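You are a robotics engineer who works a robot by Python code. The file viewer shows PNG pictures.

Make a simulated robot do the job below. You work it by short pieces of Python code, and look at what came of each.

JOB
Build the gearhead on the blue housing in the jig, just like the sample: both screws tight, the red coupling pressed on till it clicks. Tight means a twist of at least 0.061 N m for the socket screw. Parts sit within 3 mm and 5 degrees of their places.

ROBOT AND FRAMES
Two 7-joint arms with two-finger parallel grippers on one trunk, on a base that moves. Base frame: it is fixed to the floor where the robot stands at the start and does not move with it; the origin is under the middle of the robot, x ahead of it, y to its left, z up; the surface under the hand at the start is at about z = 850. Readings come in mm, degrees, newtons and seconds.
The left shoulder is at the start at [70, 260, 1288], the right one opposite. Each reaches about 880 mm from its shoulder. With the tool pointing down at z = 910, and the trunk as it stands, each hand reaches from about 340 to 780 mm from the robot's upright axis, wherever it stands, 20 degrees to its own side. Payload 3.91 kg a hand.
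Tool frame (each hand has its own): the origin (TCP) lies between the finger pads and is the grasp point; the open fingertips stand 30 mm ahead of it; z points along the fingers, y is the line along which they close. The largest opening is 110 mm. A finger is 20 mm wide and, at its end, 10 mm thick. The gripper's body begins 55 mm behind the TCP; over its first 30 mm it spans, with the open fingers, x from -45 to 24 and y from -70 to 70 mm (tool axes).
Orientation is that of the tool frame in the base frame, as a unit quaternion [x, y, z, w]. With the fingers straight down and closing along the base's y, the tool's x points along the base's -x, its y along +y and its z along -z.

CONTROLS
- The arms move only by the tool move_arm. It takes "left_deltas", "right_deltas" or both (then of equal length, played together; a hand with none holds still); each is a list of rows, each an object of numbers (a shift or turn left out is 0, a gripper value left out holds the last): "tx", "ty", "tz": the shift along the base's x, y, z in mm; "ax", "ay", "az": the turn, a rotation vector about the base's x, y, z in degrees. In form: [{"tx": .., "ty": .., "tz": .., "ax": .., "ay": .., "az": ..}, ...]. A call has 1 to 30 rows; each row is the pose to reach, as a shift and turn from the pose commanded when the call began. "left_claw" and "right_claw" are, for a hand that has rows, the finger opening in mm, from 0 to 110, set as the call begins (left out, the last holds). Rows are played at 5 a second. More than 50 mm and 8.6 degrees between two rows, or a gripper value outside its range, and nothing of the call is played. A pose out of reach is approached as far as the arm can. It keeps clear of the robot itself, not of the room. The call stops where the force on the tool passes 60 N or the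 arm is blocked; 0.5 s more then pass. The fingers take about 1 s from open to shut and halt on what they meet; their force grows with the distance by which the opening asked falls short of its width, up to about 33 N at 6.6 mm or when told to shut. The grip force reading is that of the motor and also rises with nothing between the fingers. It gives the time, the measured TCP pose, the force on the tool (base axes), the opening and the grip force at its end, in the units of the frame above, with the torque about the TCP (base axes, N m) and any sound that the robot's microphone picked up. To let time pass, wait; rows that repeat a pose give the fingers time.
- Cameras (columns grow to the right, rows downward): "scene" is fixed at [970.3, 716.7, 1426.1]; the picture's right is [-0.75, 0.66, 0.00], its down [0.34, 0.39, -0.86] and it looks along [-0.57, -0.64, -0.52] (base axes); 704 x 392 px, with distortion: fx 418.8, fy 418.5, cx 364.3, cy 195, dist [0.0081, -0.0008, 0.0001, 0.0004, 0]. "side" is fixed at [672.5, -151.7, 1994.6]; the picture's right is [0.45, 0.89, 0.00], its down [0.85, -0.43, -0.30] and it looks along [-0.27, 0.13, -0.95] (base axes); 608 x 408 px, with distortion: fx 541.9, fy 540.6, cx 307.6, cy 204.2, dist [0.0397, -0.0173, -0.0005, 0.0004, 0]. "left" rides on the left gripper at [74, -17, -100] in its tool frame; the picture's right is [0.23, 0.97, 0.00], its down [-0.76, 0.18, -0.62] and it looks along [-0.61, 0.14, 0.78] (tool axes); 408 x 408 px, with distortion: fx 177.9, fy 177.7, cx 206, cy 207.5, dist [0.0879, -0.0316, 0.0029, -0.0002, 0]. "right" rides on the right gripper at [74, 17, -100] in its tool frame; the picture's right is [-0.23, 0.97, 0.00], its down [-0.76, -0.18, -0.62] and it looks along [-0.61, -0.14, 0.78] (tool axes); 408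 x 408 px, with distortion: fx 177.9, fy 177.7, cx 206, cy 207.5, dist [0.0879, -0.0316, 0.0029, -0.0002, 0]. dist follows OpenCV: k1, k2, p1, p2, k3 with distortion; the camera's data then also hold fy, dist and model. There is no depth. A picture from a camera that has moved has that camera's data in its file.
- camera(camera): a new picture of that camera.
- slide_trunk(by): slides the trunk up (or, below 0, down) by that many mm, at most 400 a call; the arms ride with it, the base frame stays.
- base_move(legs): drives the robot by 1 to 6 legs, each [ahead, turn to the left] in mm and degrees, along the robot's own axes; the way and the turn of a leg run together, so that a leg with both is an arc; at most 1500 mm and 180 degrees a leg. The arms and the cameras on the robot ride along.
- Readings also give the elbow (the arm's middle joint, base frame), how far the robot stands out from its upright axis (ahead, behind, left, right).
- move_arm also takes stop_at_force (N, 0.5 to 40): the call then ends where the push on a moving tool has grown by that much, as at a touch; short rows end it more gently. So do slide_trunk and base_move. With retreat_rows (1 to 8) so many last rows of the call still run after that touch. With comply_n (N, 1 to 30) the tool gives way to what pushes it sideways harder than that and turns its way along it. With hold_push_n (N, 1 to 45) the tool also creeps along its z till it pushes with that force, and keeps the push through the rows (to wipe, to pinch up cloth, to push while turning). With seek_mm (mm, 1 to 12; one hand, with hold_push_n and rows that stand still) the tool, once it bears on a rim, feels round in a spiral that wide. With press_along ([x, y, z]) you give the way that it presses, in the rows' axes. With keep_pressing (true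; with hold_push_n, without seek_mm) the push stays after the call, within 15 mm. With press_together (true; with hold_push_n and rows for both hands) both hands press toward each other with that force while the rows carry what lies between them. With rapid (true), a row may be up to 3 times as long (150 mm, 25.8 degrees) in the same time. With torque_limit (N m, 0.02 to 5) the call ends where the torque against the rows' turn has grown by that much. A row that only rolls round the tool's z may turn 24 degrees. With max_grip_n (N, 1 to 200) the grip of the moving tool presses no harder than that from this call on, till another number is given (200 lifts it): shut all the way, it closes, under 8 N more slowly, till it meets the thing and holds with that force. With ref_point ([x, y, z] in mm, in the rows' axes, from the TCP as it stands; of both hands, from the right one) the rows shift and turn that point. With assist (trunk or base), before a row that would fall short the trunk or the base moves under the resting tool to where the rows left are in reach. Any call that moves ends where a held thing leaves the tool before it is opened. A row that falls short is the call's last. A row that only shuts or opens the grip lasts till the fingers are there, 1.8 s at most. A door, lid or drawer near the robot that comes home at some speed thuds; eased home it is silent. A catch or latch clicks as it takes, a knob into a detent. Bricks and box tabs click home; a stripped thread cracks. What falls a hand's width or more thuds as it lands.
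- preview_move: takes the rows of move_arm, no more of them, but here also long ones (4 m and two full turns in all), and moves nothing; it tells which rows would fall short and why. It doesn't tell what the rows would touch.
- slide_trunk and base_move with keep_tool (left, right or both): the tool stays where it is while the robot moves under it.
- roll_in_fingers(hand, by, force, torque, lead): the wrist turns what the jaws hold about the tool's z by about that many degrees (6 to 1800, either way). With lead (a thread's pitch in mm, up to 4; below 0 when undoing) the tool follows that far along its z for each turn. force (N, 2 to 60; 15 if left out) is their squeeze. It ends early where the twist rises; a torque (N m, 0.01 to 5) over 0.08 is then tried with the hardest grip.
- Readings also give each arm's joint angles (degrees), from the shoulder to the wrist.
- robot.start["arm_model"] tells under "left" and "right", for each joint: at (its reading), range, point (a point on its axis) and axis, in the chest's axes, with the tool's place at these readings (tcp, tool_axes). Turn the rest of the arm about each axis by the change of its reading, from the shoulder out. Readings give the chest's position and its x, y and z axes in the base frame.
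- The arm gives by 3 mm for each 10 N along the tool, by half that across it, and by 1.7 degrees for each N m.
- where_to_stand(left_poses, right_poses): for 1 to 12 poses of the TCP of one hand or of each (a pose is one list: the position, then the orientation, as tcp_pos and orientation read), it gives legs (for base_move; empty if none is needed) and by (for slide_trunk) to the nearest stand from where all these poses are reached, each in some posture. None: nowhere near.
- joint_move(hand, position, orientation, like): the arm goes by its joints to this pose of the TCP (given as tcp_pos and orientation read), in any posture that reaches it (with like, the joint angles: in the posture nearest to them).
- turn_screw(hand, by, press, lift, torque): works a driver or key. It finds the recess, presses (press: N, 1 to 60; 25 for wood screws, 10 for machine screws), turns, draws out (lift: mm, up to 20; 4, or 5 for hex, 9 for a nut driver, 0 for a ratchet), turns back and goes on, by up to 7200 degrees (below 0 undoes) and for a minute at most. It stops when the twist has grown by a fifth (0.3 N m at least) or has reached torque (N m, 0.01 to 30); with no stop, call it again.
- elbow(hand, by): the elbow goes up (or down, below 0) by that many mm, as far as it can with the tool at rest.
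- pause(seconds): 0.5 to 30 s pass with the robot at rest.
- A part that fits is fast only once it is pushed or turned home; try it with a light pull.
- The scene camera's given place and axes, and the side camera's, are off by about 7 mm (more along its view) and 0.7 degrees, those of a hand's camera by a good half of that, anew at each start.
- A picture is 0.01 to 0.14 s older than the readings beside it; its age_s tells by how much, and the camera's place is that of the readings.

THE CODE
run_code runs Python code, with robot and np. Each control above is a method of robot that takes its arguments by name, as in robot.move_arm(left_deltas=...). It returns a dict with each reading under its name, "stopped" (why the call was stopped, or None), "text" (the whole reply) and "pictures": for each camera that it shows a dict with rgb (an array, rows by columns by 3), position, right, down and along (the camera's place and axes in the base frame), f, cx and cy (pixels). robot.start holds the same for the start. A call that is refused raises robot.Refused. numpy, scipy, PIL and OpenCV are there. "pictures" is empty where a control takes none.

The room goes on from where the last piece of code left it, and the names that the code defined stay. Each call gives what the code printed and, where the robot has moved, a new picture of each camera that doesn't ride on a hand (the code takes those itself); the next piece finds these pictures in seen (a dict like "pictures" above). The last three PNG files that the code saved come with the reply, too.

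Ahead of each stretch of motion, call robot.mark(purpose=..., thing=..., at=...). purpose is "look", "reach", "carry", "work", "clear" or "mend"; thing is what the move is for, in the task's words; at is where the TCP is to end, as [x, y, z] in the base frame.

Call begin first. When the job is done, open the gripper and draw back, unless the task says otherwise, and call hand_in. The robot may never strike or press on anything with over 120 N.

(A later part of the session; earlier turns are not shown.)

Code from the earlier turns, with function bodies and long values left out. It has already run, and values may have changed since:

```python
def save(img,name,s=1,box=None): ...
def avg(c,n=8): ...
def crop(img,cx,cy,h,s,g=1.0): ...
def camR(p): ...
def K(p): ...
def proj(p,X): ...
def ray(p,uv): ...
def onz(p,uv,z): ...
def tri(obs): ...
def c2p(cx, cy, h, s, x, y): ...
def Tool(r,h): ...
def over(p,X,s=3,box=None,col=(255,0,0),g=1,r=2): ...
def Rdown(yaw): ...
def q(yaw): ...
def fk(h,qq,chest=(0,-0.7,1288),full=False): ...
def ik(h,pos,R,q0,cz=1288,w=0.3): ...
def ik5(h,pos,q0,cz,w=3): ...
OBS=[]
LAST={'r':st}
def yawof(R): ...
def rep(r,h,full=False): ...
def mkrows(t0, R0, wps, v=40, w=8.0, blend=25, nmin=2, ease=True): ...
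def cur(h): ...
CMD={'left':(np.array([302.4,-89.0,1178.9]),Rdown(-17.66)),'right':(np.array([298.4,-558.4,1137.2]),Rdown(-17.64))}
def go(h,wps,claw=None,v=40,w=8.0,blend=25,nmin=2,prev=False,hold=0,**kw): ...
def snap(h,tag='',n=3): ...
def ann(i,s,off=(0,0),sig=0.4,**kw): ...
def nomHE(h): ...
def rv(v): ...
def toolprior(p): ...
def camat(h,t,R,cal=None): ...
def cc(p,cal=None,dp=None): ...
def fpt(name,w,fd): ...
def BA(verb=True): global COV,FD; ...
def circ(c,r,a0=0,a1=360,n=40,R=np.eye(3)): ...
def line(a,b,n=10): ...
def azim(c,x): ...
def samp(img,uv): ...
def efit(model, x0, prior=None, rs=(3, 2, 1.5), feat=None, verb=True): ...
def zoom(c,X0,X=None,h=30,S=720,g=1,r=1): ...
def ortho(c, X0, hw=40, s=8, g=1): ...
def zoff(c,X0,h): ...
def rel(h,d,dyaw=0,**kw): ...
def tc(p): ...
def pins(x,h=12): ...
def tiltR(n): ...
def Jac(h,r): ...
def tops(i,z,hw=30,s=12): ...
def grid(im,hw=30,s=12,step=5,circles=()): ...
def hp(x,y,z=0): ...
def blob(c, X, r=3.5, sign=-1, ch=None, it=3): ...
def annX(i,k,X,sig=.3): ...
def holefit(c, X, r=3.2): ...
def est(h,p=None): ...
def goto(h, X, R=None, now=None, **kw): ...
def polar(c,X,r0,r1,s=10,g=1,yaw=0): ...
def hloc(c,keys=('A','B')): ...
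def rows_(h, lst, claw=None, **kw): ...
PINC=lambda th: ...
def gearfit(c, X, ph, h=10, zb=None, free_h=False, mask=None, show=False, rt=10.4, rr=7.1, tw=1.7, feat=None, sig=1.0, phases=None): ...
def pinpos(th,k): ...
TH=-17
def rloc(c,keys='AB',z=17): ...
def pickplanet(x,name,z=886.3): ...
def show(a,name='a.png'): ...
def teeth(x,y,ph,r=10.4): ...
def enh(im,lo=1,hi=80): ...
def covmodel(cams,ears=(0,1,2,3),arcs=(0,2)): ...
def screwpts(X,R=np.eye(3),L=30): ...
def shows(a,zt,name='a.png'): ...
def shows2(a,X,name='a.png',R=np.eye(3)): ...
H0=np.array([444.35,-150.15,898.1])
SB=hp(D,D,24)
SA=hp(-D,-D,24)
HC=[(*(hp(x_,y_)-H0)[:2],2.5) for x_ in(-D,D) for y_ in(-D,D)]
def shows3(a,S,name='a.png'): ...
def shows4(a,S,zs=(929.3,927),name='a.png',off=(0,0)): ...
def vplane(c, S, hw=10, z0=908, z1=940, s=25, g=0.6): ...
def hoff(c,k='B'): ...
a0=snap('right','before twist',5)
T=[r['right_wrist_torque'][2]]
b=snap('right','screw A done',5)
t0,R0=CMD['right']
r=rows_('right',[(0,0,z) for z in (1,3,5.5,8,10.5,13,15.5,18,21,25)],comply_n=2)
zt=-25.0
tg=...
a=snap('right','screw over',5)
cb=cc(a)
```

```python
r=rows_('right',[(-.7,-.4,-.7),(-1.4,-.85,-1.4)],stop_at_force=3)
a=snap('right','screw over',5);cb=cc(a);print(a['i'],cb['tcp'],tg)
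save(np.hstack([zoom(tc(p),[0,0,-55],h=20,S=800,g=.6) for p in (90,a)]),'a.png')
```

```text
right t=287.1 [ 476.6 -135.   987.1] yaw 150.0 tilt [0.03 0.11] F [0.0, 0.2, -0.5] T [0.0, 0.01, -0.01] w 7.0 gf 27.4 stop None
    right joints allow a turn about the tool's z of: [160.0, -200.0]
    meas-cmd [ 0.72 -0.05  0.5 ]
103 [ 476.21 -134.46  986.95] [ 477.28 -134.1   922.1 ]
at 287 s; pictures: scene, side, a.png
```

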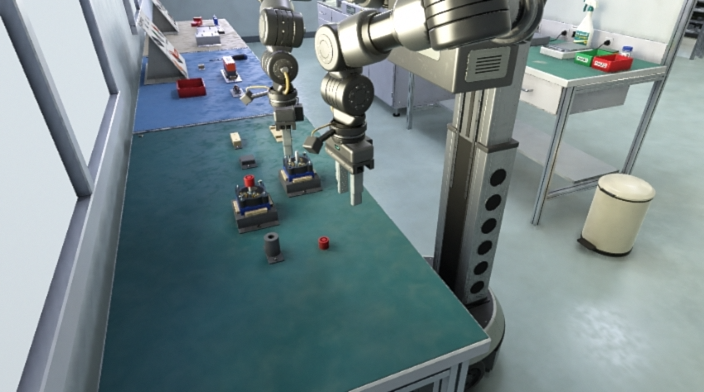

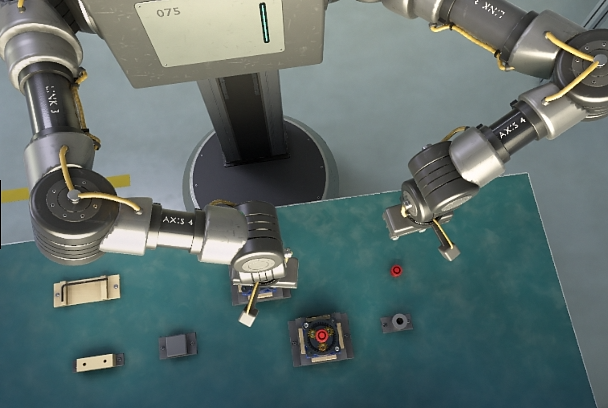

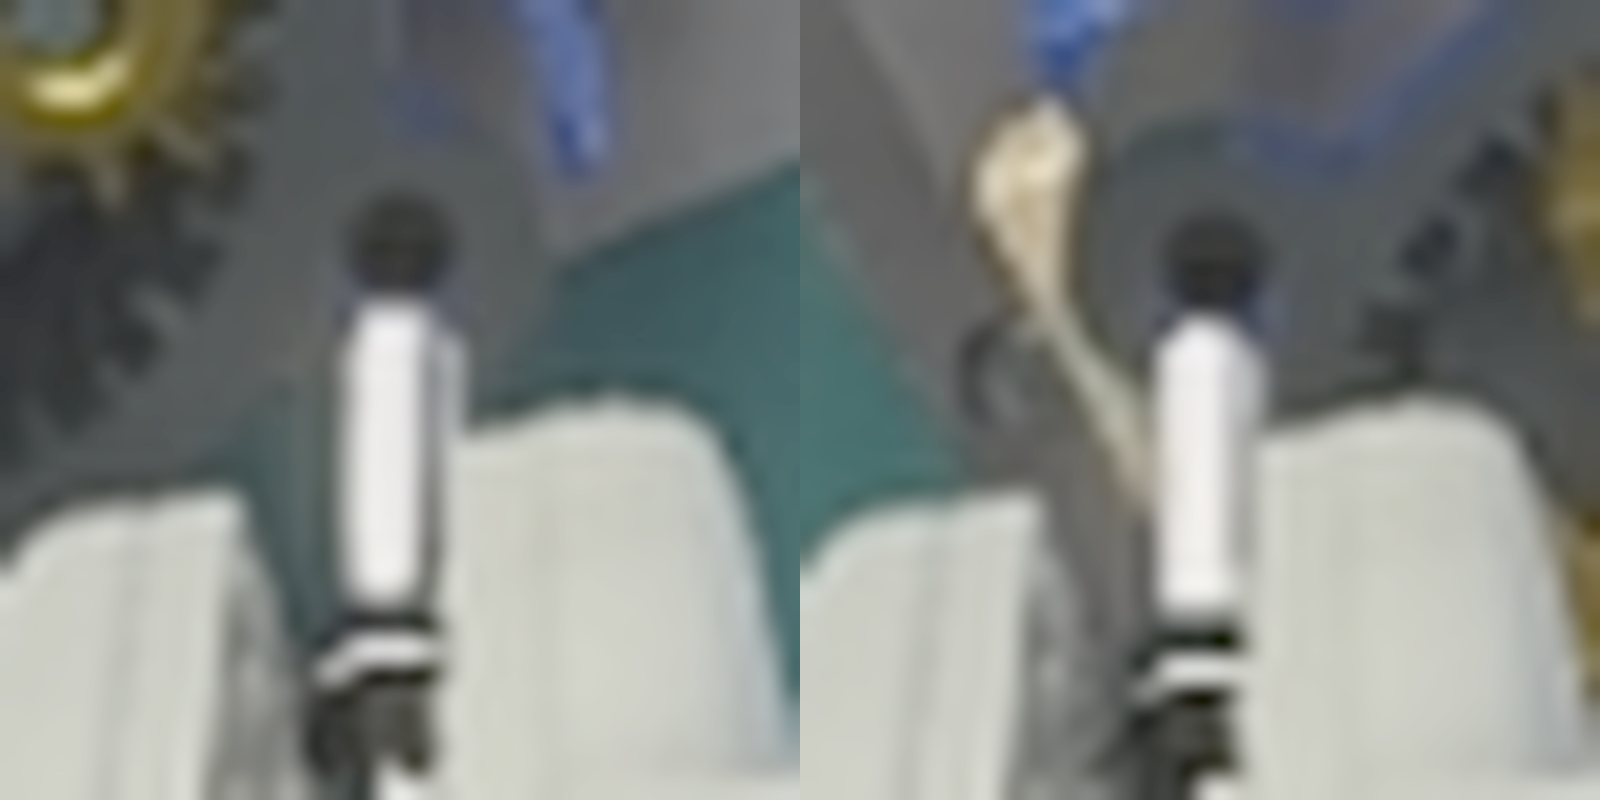

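```python
r=rows_('right',[(0,0,-z) for z in (1,2,3,4,5,6,7,8,9,10,11,12,14,16,18,20,22,24,26,28,29,30,31,32,33,34,35)],stop_at_force=3)
a=snap('right','screw in',5);cb=cc(a);print(a['i'],cb['tcp'],tg)
save(np.hstack([zoom(tc(p),[0,0,-40],h=25,S=800,g=.6) for p in (92,a)]),'a.png')
```

```text
right t=288.7 [ 477.1 -136.   983.4] yaw 150.0 tilt [ 0. -0.] F [-1.0, 0.9, 0.1] T [-0.02, 0.0, 0.01] w 7.0 gf 28.0 stop stopped in row 5 (right hand): the force on the tool changed by as much as was asked; the commanded pose now lies on the row's line, as far along as the tool got
    right joints allow a turn about the tool's z of: [160.0, -200.0] | stopped in row 5 (right hand): the force on the tool changed by as much as was asked; the commanded pose now lies on the row's line, as far along as the tool got
    meas-cmd [ 1.22 -1.05  0.  ]
104 [ 476.05 -134.5   983.08] [ 477.28 -134.1   922.1 ]
at 289 s; pictures: scene, side, a.png
```

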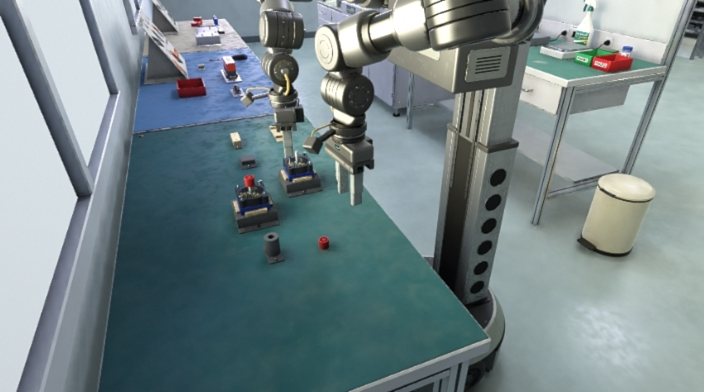

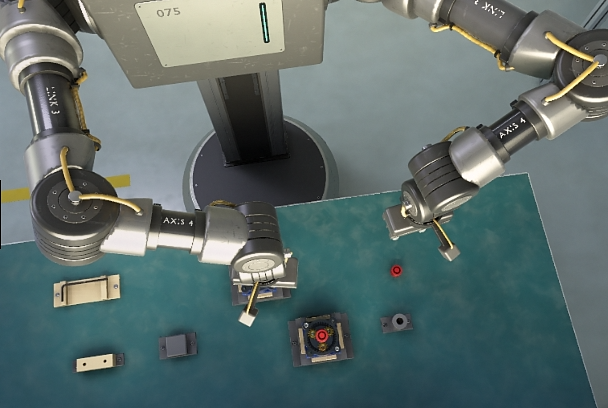

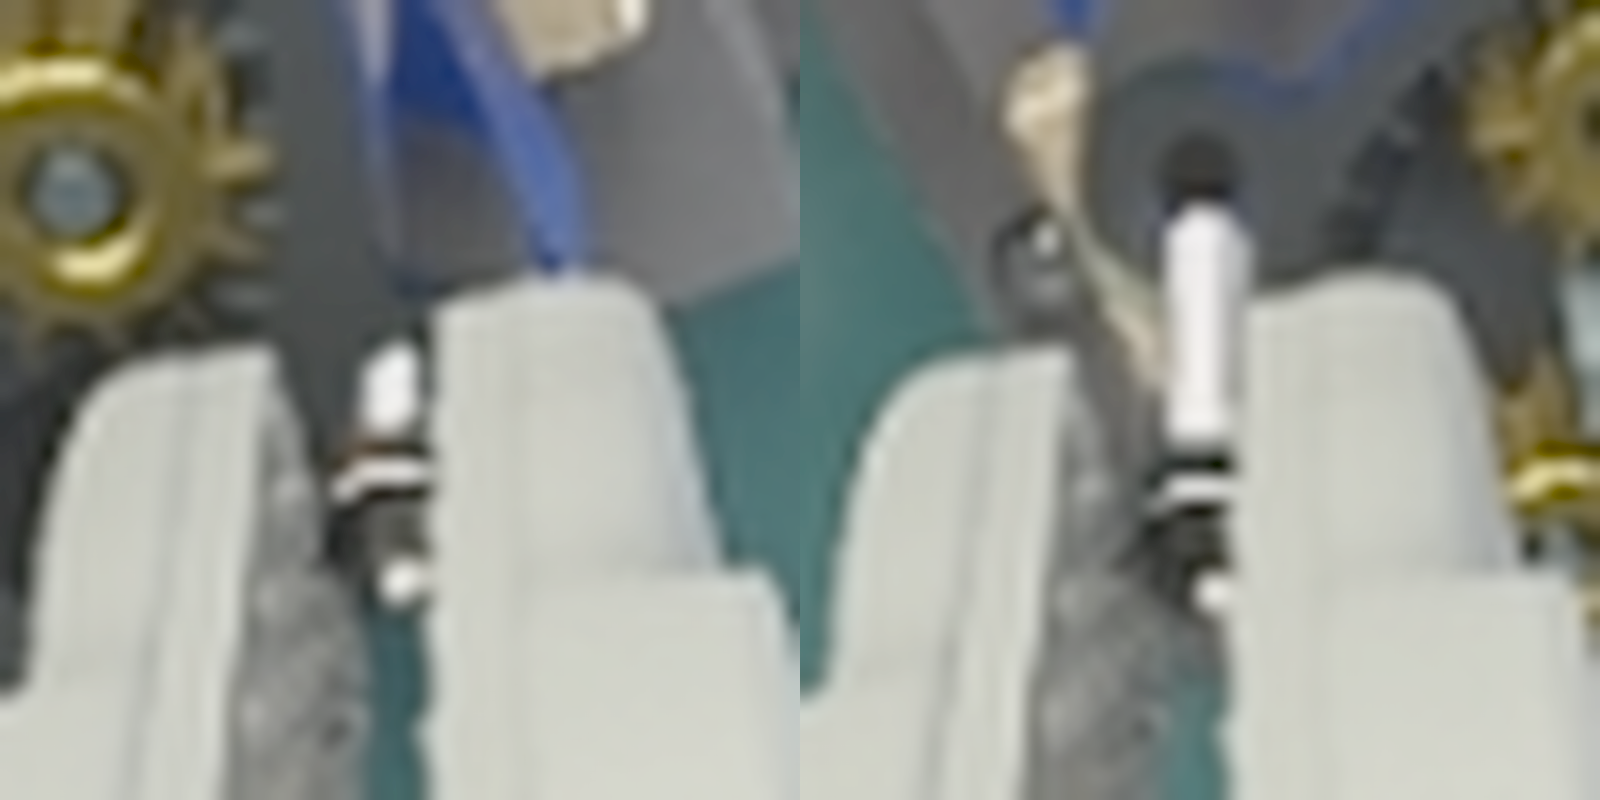

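```python
r=rows_('right',[(.3,-.15,.7),(.9,-.45,.5)],stop_at_force=3)
a=snap('right','screw over',5);cb=cc(a);print(a['i'],cb['tcp'],tg)
def tipview(a,name='a.png'):
    c=tc(a);z=cc(a)['tcp'][2];hz=917.3-z
    save(np.hstack([grid(ortho(c,[0,0,hz],12,30,.6),12,30,1,[(0,0,2.75)]),grid(ortho(c,[0,0,-60],12,30,.6),12,30,1,[(0,0,2.5)])]),name)
tipview(a)
```

```text
right t=289.5 [ 478.6 -136.1  982.7] yaw 150.0 tilt [0.03 0.11] F [-0.3, -1.1, 0.4] T [0.03, -0.02, 0.0] w 7.0 gf 27.2 stop None
    right joints allow a turn about the tool's z of: [160.0, -200.0]
    meas-cmd [ 1.82 -0.7  -1.2 ]
105 [ 478.36 -135.94  983.36] [ 477.28 -134.1   922.1 ]
at 290 s; pictures: scene, side, a.png
```

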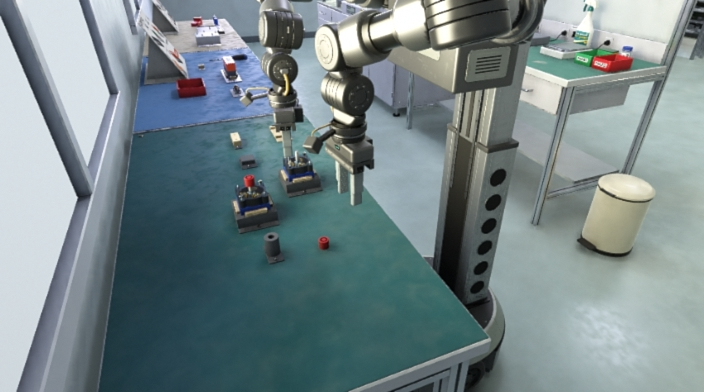

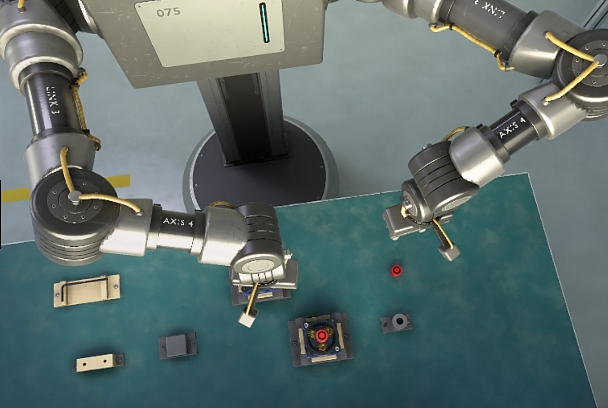

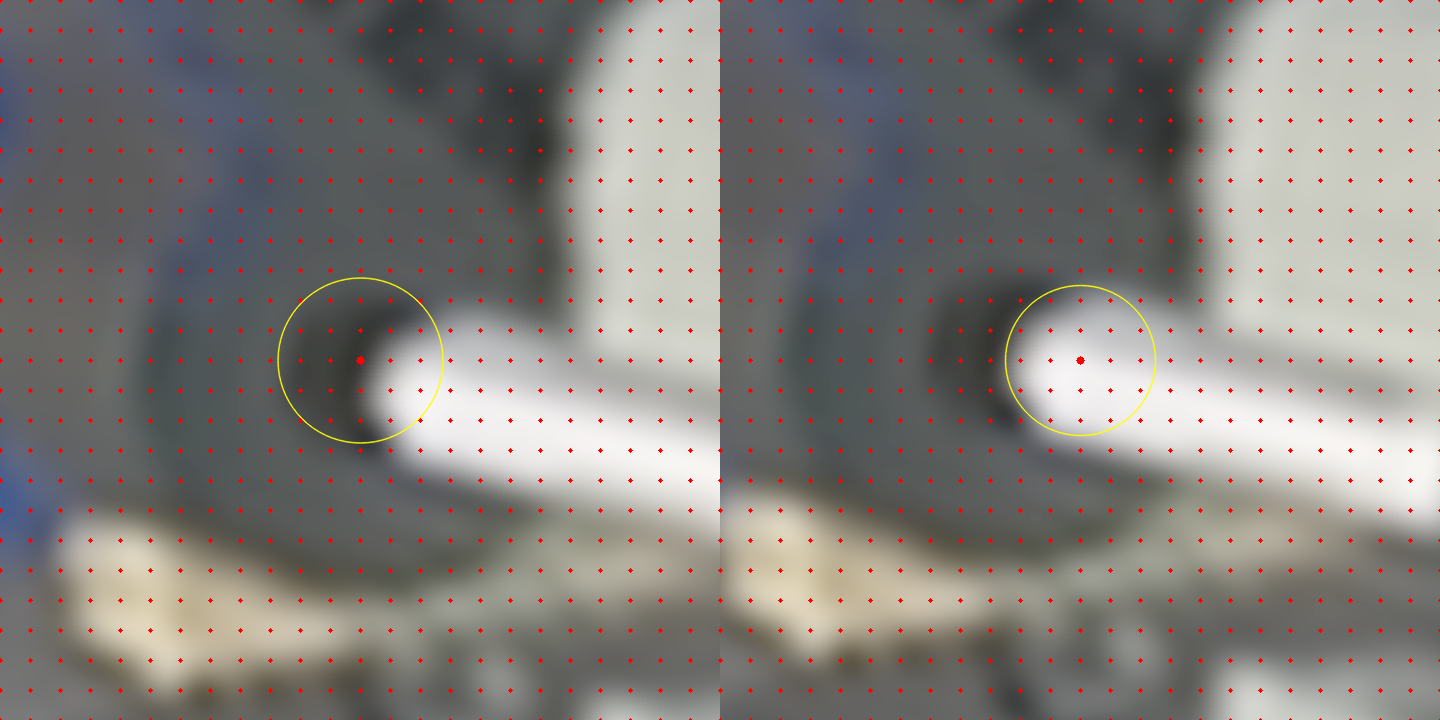

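```python
r=rows_('right',[(0.05,0.1,-z) for z in (1,2,3,4,5,6,7,8,10,12,14,16,18,20,22,24,25,26,27,28,29,30,31)],stop_at_force=3)
a=snap('right','screw in',5);cb=cc(a);print(a['i'],cb['tcp'],tg)
save(np.hstack([zoom(tc(p),[0,0,-40],h=25,S=800,g=.6) for p in (92,a)]),'a.png')
if cb['tcp'][2]>970: tipview(a,'b.png')
```

```text
right t=294.2 [ 479.1 -135.5  957.7] yaw 150.0 tilt [0.03 0.11] F [0.1, -0.2, 0.6] T [-0.06, 0.03, 0.0] w 7.0 gf 27.6 stop stopped in row 21 (right hand): the force on the tool changed by as much as was asked; the commanded pose now lies on the row's line, as far along as the tool got
    right joints allow a turn about the tool's z of: [160.0, -200.0] | stopped in row 21 (right hand): the force on the tool changed by as much as was asked; the commanded pose now lies on the row's line, as far along as the tool got
    meas-cmd [ 2.27 -0.2   0.  ]
106 [ 478.33 -135.37  957.78] [ 477.28 -134.1   922.1 ]
at 294 s; pictures: scene, side, a.png
```

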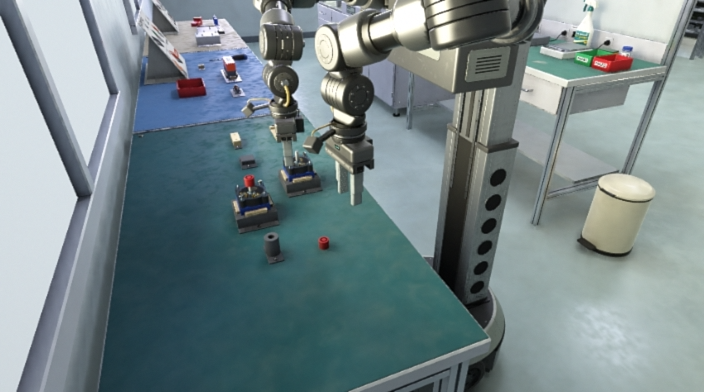

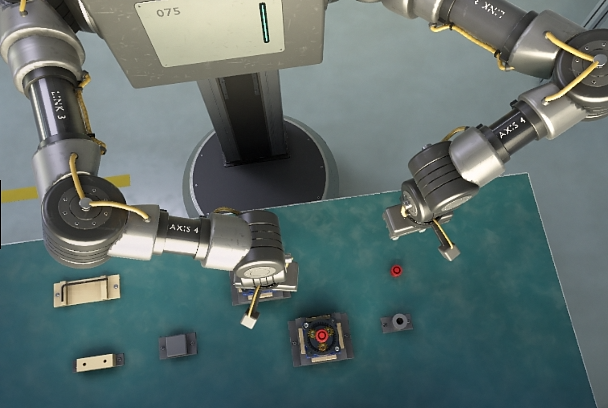

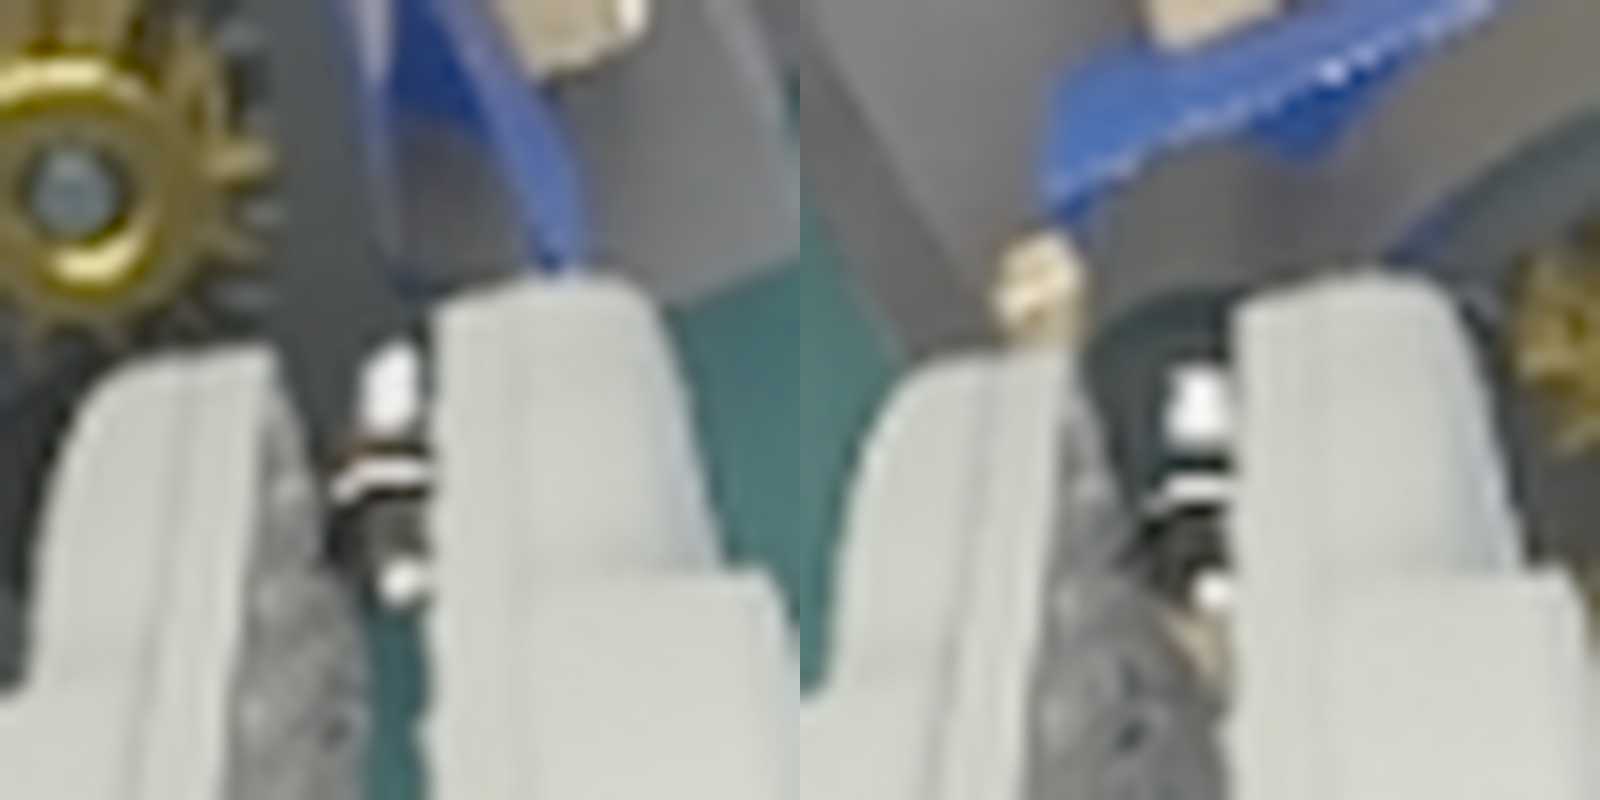

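```python
robot.mark(purpose='work',thing='second socket screw',at=[478.3,-135.4,953.8])
r=robot.roll_in_fingers(hand='right',by=1800,force=20,torque=0.12,lead=0.8)
rep(r,'right'); print(r['text'][:1500])
```

```text
right t=356.3 [ 477.9 -134.4  954.6] yaw 7.8 tilt [ 0.02 -0.34] F [-0.1, 0.8, -0.6] T [-0.02, 0.01, -0.01] w 14.2 gf 0.0 stop None
    left_mean force: [0.0, -0.01, -0.24] | right_mean force: [-0.12, 0.24, 0.21] | fingers rolled: 1760.0 | strokes: 11
time: 356.3
left_tcp_pos: [510.4, 145.8, 1001.0]
left_orientation: [0.996, -0.088, 0.001, -0.001]
left_ft_force: [0.6, 0.5, -0.8]
left_mean force: [0.0, -0.01, -0.24]
left_wrist_torque: [0.0, -0.02, -0.03]
left_grip_width: 43.9
left_gripper_force: 0.1
left_joint angles: [104.3, 43.1, -117.5, 121.8, -69.7, -0.3, -6.2]
left_elbow: [493.2, 366.3, 1350.0]
right_tcp_pos: [477.9, -134.4, 954.6]
right_orientation: [-0.068, 0.998, -0.003, 0.0]
right_ft_force: [-0.1, 0.8, -0.6]
right_mean force: [-0.12, 0.24, 0.21]
right_wrist_torque: [-0.02, 0.01, -0.01]
right_grip_width: 14.2
right_gripper_force: 0.0
right_joint angles: [84.5, -3.1, -95.9, 79.6, -83.7, -4.6, 147.2]
right_elbow: [359.8, -332.0, 1250.7]
trunk travel left (down, up): [-800.0, 140.0]
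robot x, y, heading: [-1.5, -1.5, -17.5]
stands out: [551.0, 284.0, 576.0, 323.0]
chest position: [1.7, -0.3, 1289.7]
chest axes: [[0.9531, -0.3026, -0.0002], [0.3026, 0.9531, -0.0002], [0.0002, 0.0002, 1.0]]
fingers rolled: 1760.0
strokes: 11
at 356 s; pictures: scene, side
```

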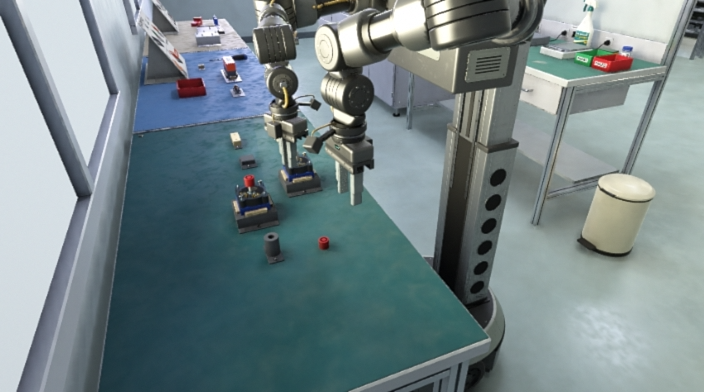

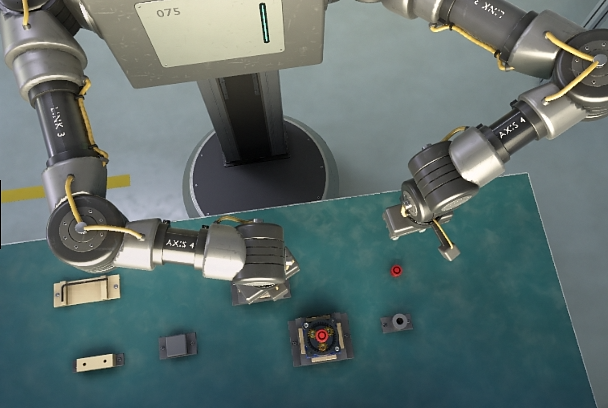

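```python
o=snap('right','sB2',1)
import inspect
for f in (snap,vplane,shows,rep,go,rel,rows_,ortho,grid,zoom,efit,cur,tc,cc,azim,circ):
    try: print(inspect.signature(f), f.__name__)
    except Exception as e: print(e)
from PIL import Image
print(type(o), o.keys() if isinstance(o,dict) else o)
save(np.array(Image.fromarray(cc(o)['rgb'].astype(np.uint8)).resize((1224,1224),Image.BICUBIC)),'a.png')
```

```text
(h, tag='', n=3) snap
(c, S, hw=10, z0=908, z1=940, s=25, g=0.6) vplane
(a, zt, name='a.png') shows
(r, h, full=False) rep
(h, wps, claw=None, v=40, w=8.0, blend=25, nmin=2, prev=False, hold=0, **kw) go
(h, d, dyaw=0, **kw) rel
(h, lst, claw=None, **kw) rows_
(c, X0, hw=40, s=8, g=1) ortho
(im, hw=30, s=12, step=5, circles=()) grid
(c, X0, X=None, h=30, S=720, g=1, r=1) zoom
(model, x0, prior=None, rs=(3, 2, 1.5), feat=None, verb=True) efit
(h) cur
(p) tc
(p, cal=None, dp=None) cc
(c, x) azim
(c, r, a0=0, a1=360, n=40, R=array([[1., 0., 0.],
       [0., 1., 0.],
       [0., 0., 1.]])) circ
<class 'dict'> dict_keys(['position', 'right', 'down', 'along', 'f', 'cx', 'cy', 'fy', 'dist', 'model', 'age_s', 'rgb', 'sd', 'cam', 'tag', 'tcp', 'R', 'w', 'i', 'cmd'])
at 356 s; pictures: a.png
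```

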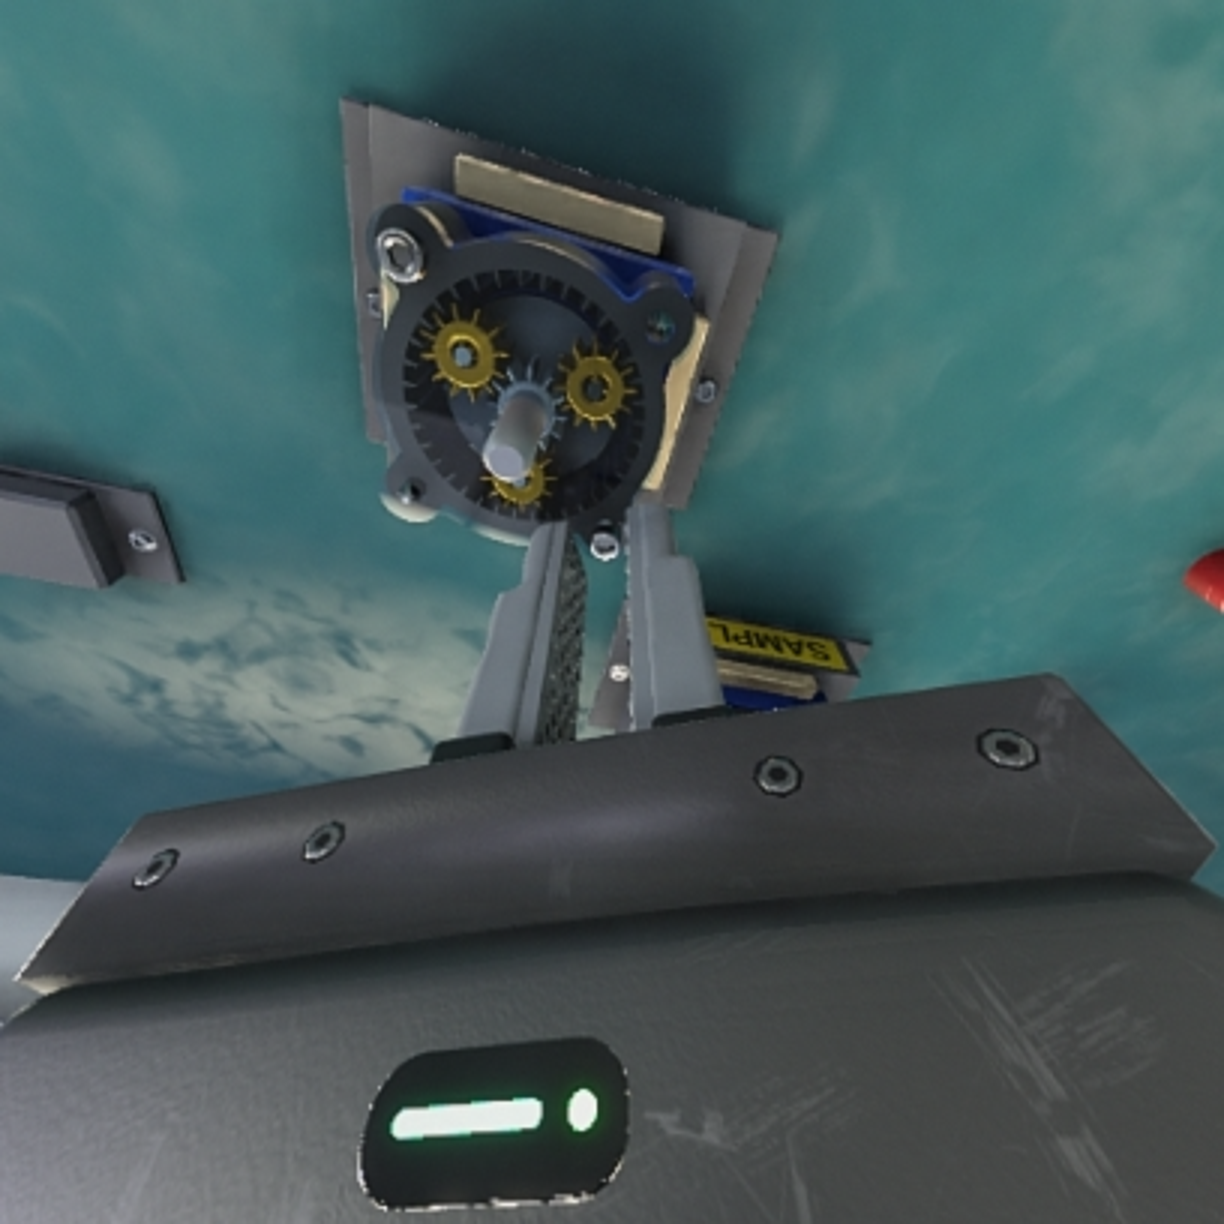

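```python
r=robot.roll_in_fingers(hand='right',by=600,force=20,torque=0.12,lead=0.8)
rep(r,'right'); print(r['text'][-400:])
o=snap('right','sB3',3)
save(np.array(Image.fromarray(cc(o)['rgb'].astype(np.uint8)).resize((1224,1224),Image.BICUBIC)),'a.png')
```

```text
right t=389.4 [ 476.5 -134.6  954.5] yaw 307.5 tilt [-0.15 -0.31] F [-0.3, -0.1, 0.7] T [-0.01, -0.01, -0.01] w 13.3 gf 0.0 stop the twist at the wrist rose to the torque asked for
    left_mean force: [0.1, 0.07, -0.12] | right_mean force: [0.08, -0.18, -0.05] | fingers rolled: 294.0 | strokes: 6 | stopped: the twist at the wrist rose to the torque asked for
 16.8, -134.7]
right_elbow: [357.3, -282.9, 1368.5]
trunk travel left (down, up): [-800.0, 140.0]
robot x, y, heading: [-1.5, -1.5, -17.5]
stands out: [548.0, 284.0, 576.0, 327.0]
chest position: [1.8, -0.3, 1289.7]
chest axes: [[0.9531, -0.3025, -0.0002], [0.3025, 0.9531, -0.0002], [0.0003, 0.0002, 1.0]]
fingers rolled: 294.0
strokes: 6
stopped: the twist at the wrist rose to the torque asked for
at 389 s; pictures: scene, side, a.png
```

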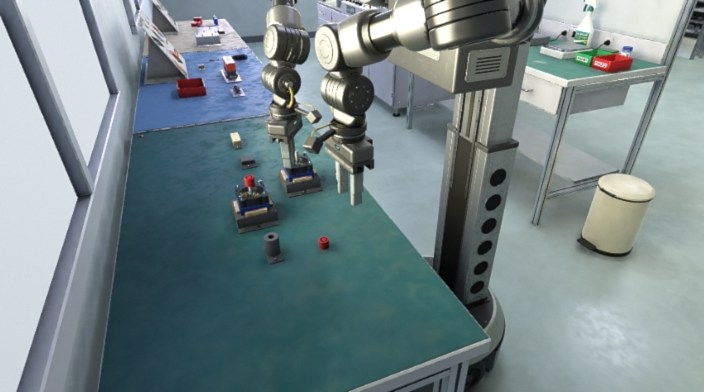

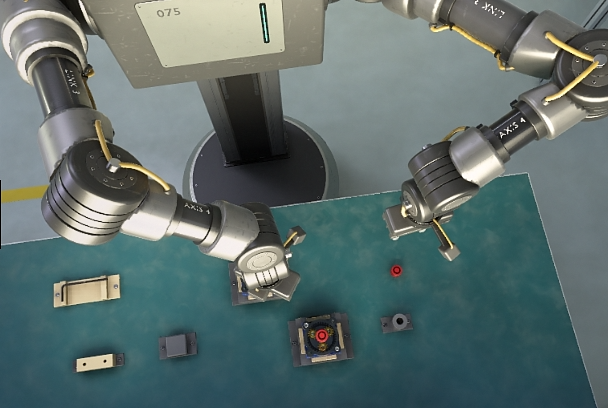

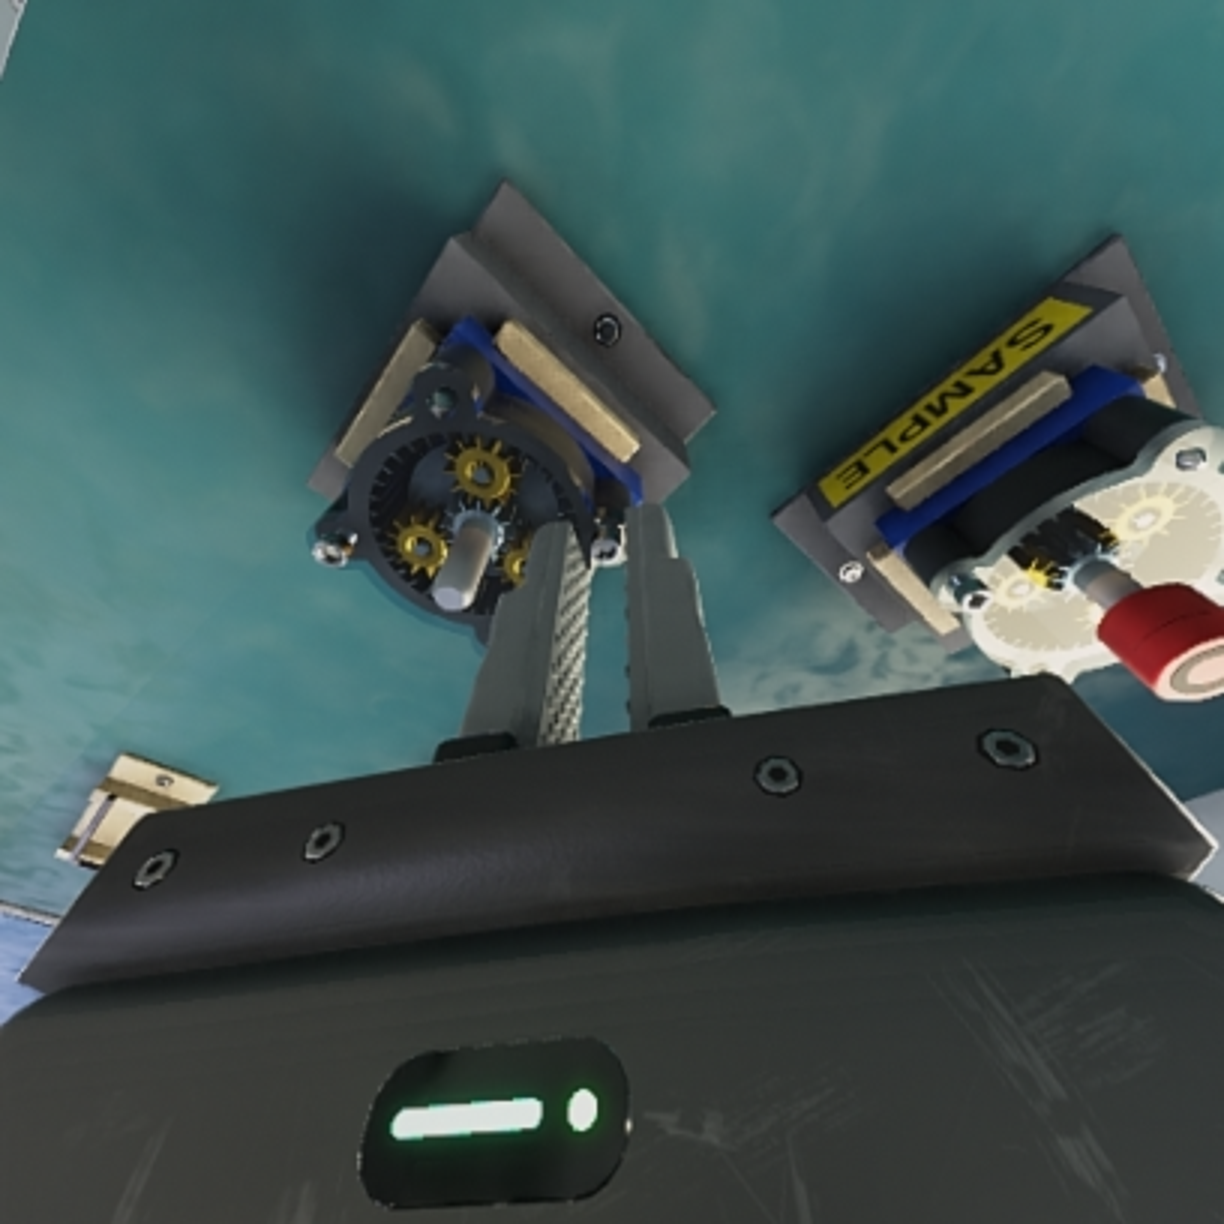

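```python
c=cc(o); c0=cc(OBS[107])
print(o['i'], c['position'], c['tcp'])
ims=[vplane(c,SB),vplane(c,SA),vplane(c0,SB),vplane(cc(OBS[106]),SB)]
print([type(i) for i in ims],[np.array(i).shape for i in ims])
save(np.hstack([np.array(i) for i in ims]),'a.png')
z=[zoom(c,[SB[0],SB[1],925],h=20,S=640),zoom(c,[SA[0],SA[1],925],h=20,S=640),zoom(c0,[SB[0],SB[1],925],h=20,S=640)]
save(np.hstack([np.array(i) for i in z]),'b.png')
```

```text
108 [ 448.45  -64.9  1052.16] [ 476.65 -134.83  955.09]
[<class 'numpy.ndarray'>, <class 'numpy.ndarray'>, <class 'numpy.ndarray'>, <class 'numpy.ndarray'>] [(800, 500, 3), (800, 500, 3), (800, 500, 3), (800, 500, 3)]
at 389 s; pictures: a.png, b.png
```

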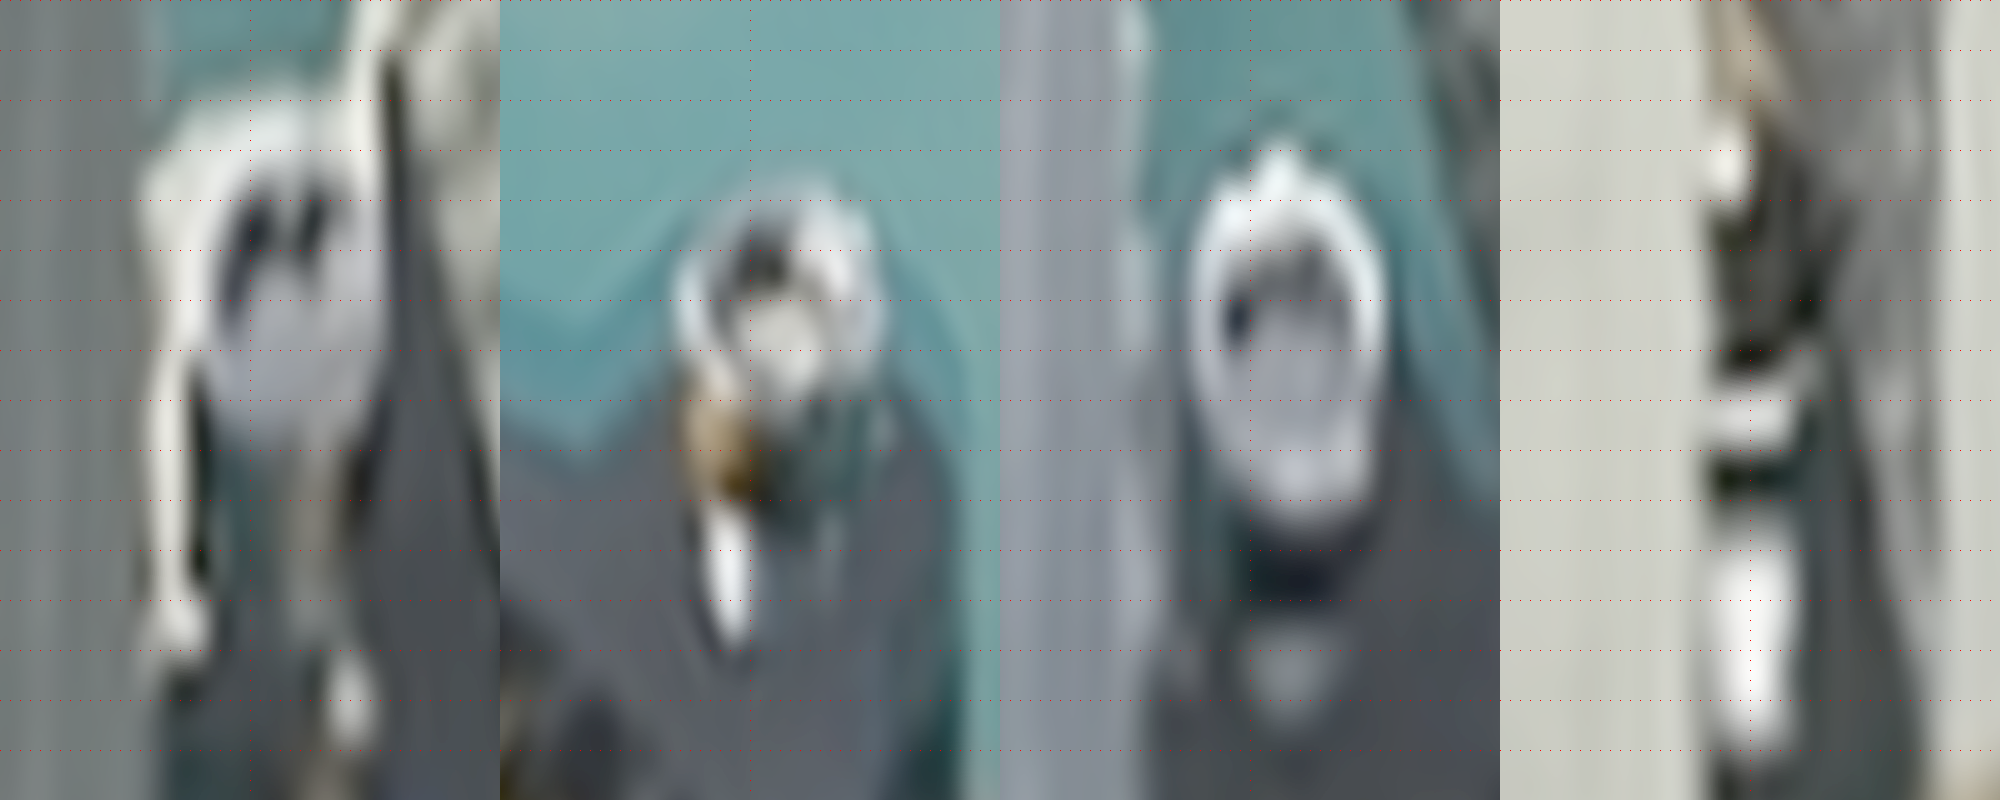

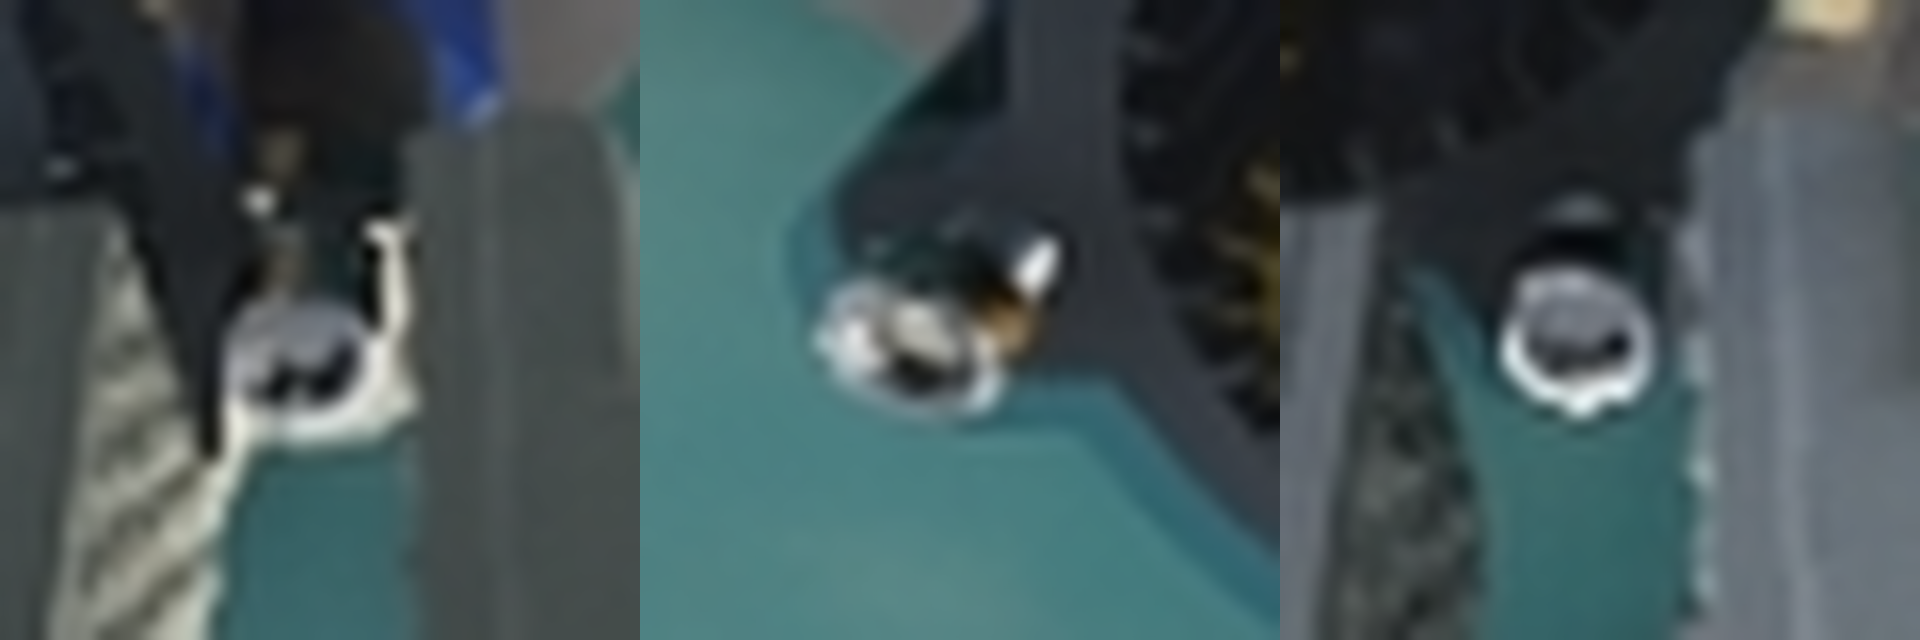

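```python
print(r['right_joint angles'])
print([ (j['range']) for j in robot.start['arm_model']['right']['joints']] if 'joints' in robot.start['arm_model']['right'] else robot.start['arm_model']['right'])
p,Rm=cur('right'); print(p,yawof(Rm))
CMD['right']=(np.array([476.6,-134.7,954.8]),Rdown(307.5))
for yw in (307.5,360+20,360+70):
    try:
        x=go('right',[([476.6,-134.7,1010],None),([430,-400,1040],Rdown(yw))],prev=True)
        print(yw,x if not isinstance(x,dict) else x.get('text'))
    except Exception as e: print(yw,e)
```

```text
[105.5, -11.6, -132.4, 87.9, -45.1, 16.8, -134.7]
{'at': [-34.03, 133.02, 23.69, 112.87, -59.04, 24.6, 141.43], 'range': [[-66.0, 170.0], [-23.0, 147.0], [-147.0, 147.0], [2.0, 144.0], [-84.0, 84.0], [-115.0, 115.0], [-172.0, 172.0]], 'point': [[69.8, -187.5, 0.1], [69.8, -259.9, 0.1], [113.1, -342.9, 64.3], [242.9, -528.0, 205.8], [427.9, -421.0, 110.2], [453.2, -441.2, 39.7], [453.2, -441.2, -15.3]], 'axis': [[0.0, -1.0, 0.0002], [-0.8288, 0.0001, 0.5596], [0.3818, -0.731, 0.5656], [0.0416, 0.6249, 0.7796], [0.7107, -0.567, 0.4166], [0.6237, 0.7817, -0.0001], [0.0002, -0.0003, -1.0]], 'slides': [False, False, False, False, False, False, False], 'tcp': [453.2, -441.2, -150.3], 'tool_axes': [[-1.0, 0.0003, -0.0002], [0.0003, 1.0, -0.0003], [0.0002, -0.0003, -1.0]]}
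[ 476.5 -134.6  954.5] 307.53652904668957
10 every row is in reach
307.5 None
12 right hand would fall short: row 7, 8, 9, 10, 11, 12 (row 7: joint 3, 7 at its end (1 is at the shoulder); short by 12.0 mm and 3.0 degrees; another posture of the arm reaches the last pose; with assist the robot looks for a place from which the rows are in reach)
380 None
18 right hand would fall short: row 8, 9, 10, 11, 12, 13, 14, 15, 16, 17, 18 (row 8: joint 3, 7 at its end (1 is at the shoulder); short by 16.0 mm and 7.0 degrees; another posture of the arm reaches the last pose; with assist the robot looks for a place from which the rows are in reach)
430 None
at 389 s; pictures: scene, side
```

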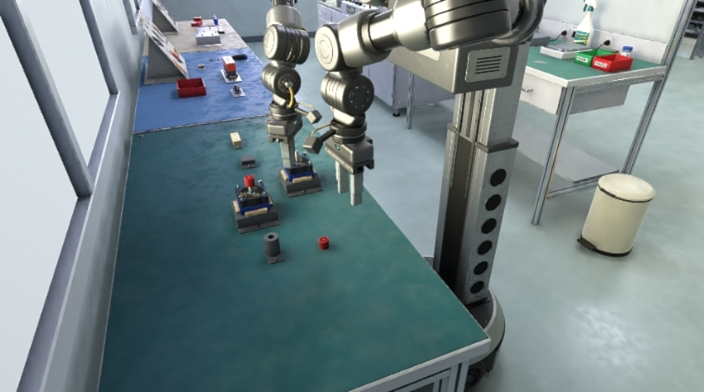

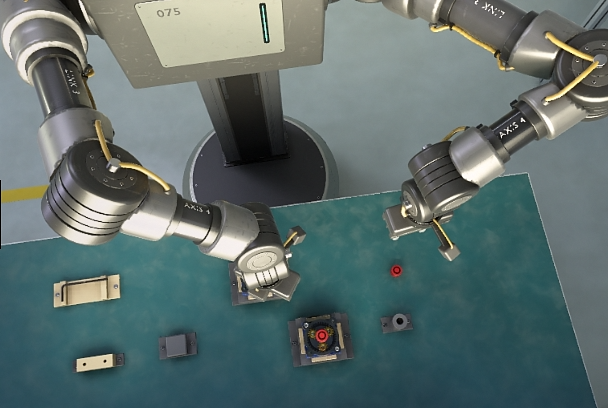

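```python
ims=[]
for cx_ in (c0,c):
    row=[]
    for S,z in ((SA,927.3),(SB,927.3),(H0,949.7)):
        im=ortho(cx_,[S[0],S[1],z],hw=10,s=25,g=0.7)
        row.append(np.array(grid(im,hw=10,s=25,step=2)))
    ims.append(np.hstack(row))
save(np.vstack(ims),'a.png')
print(c0['position'],c['position'])
```

```text
[ 403.43 -124.47 1052.34] [ 448.45  -64.9  1052.16]
at 389 s; pictures: a.png
```

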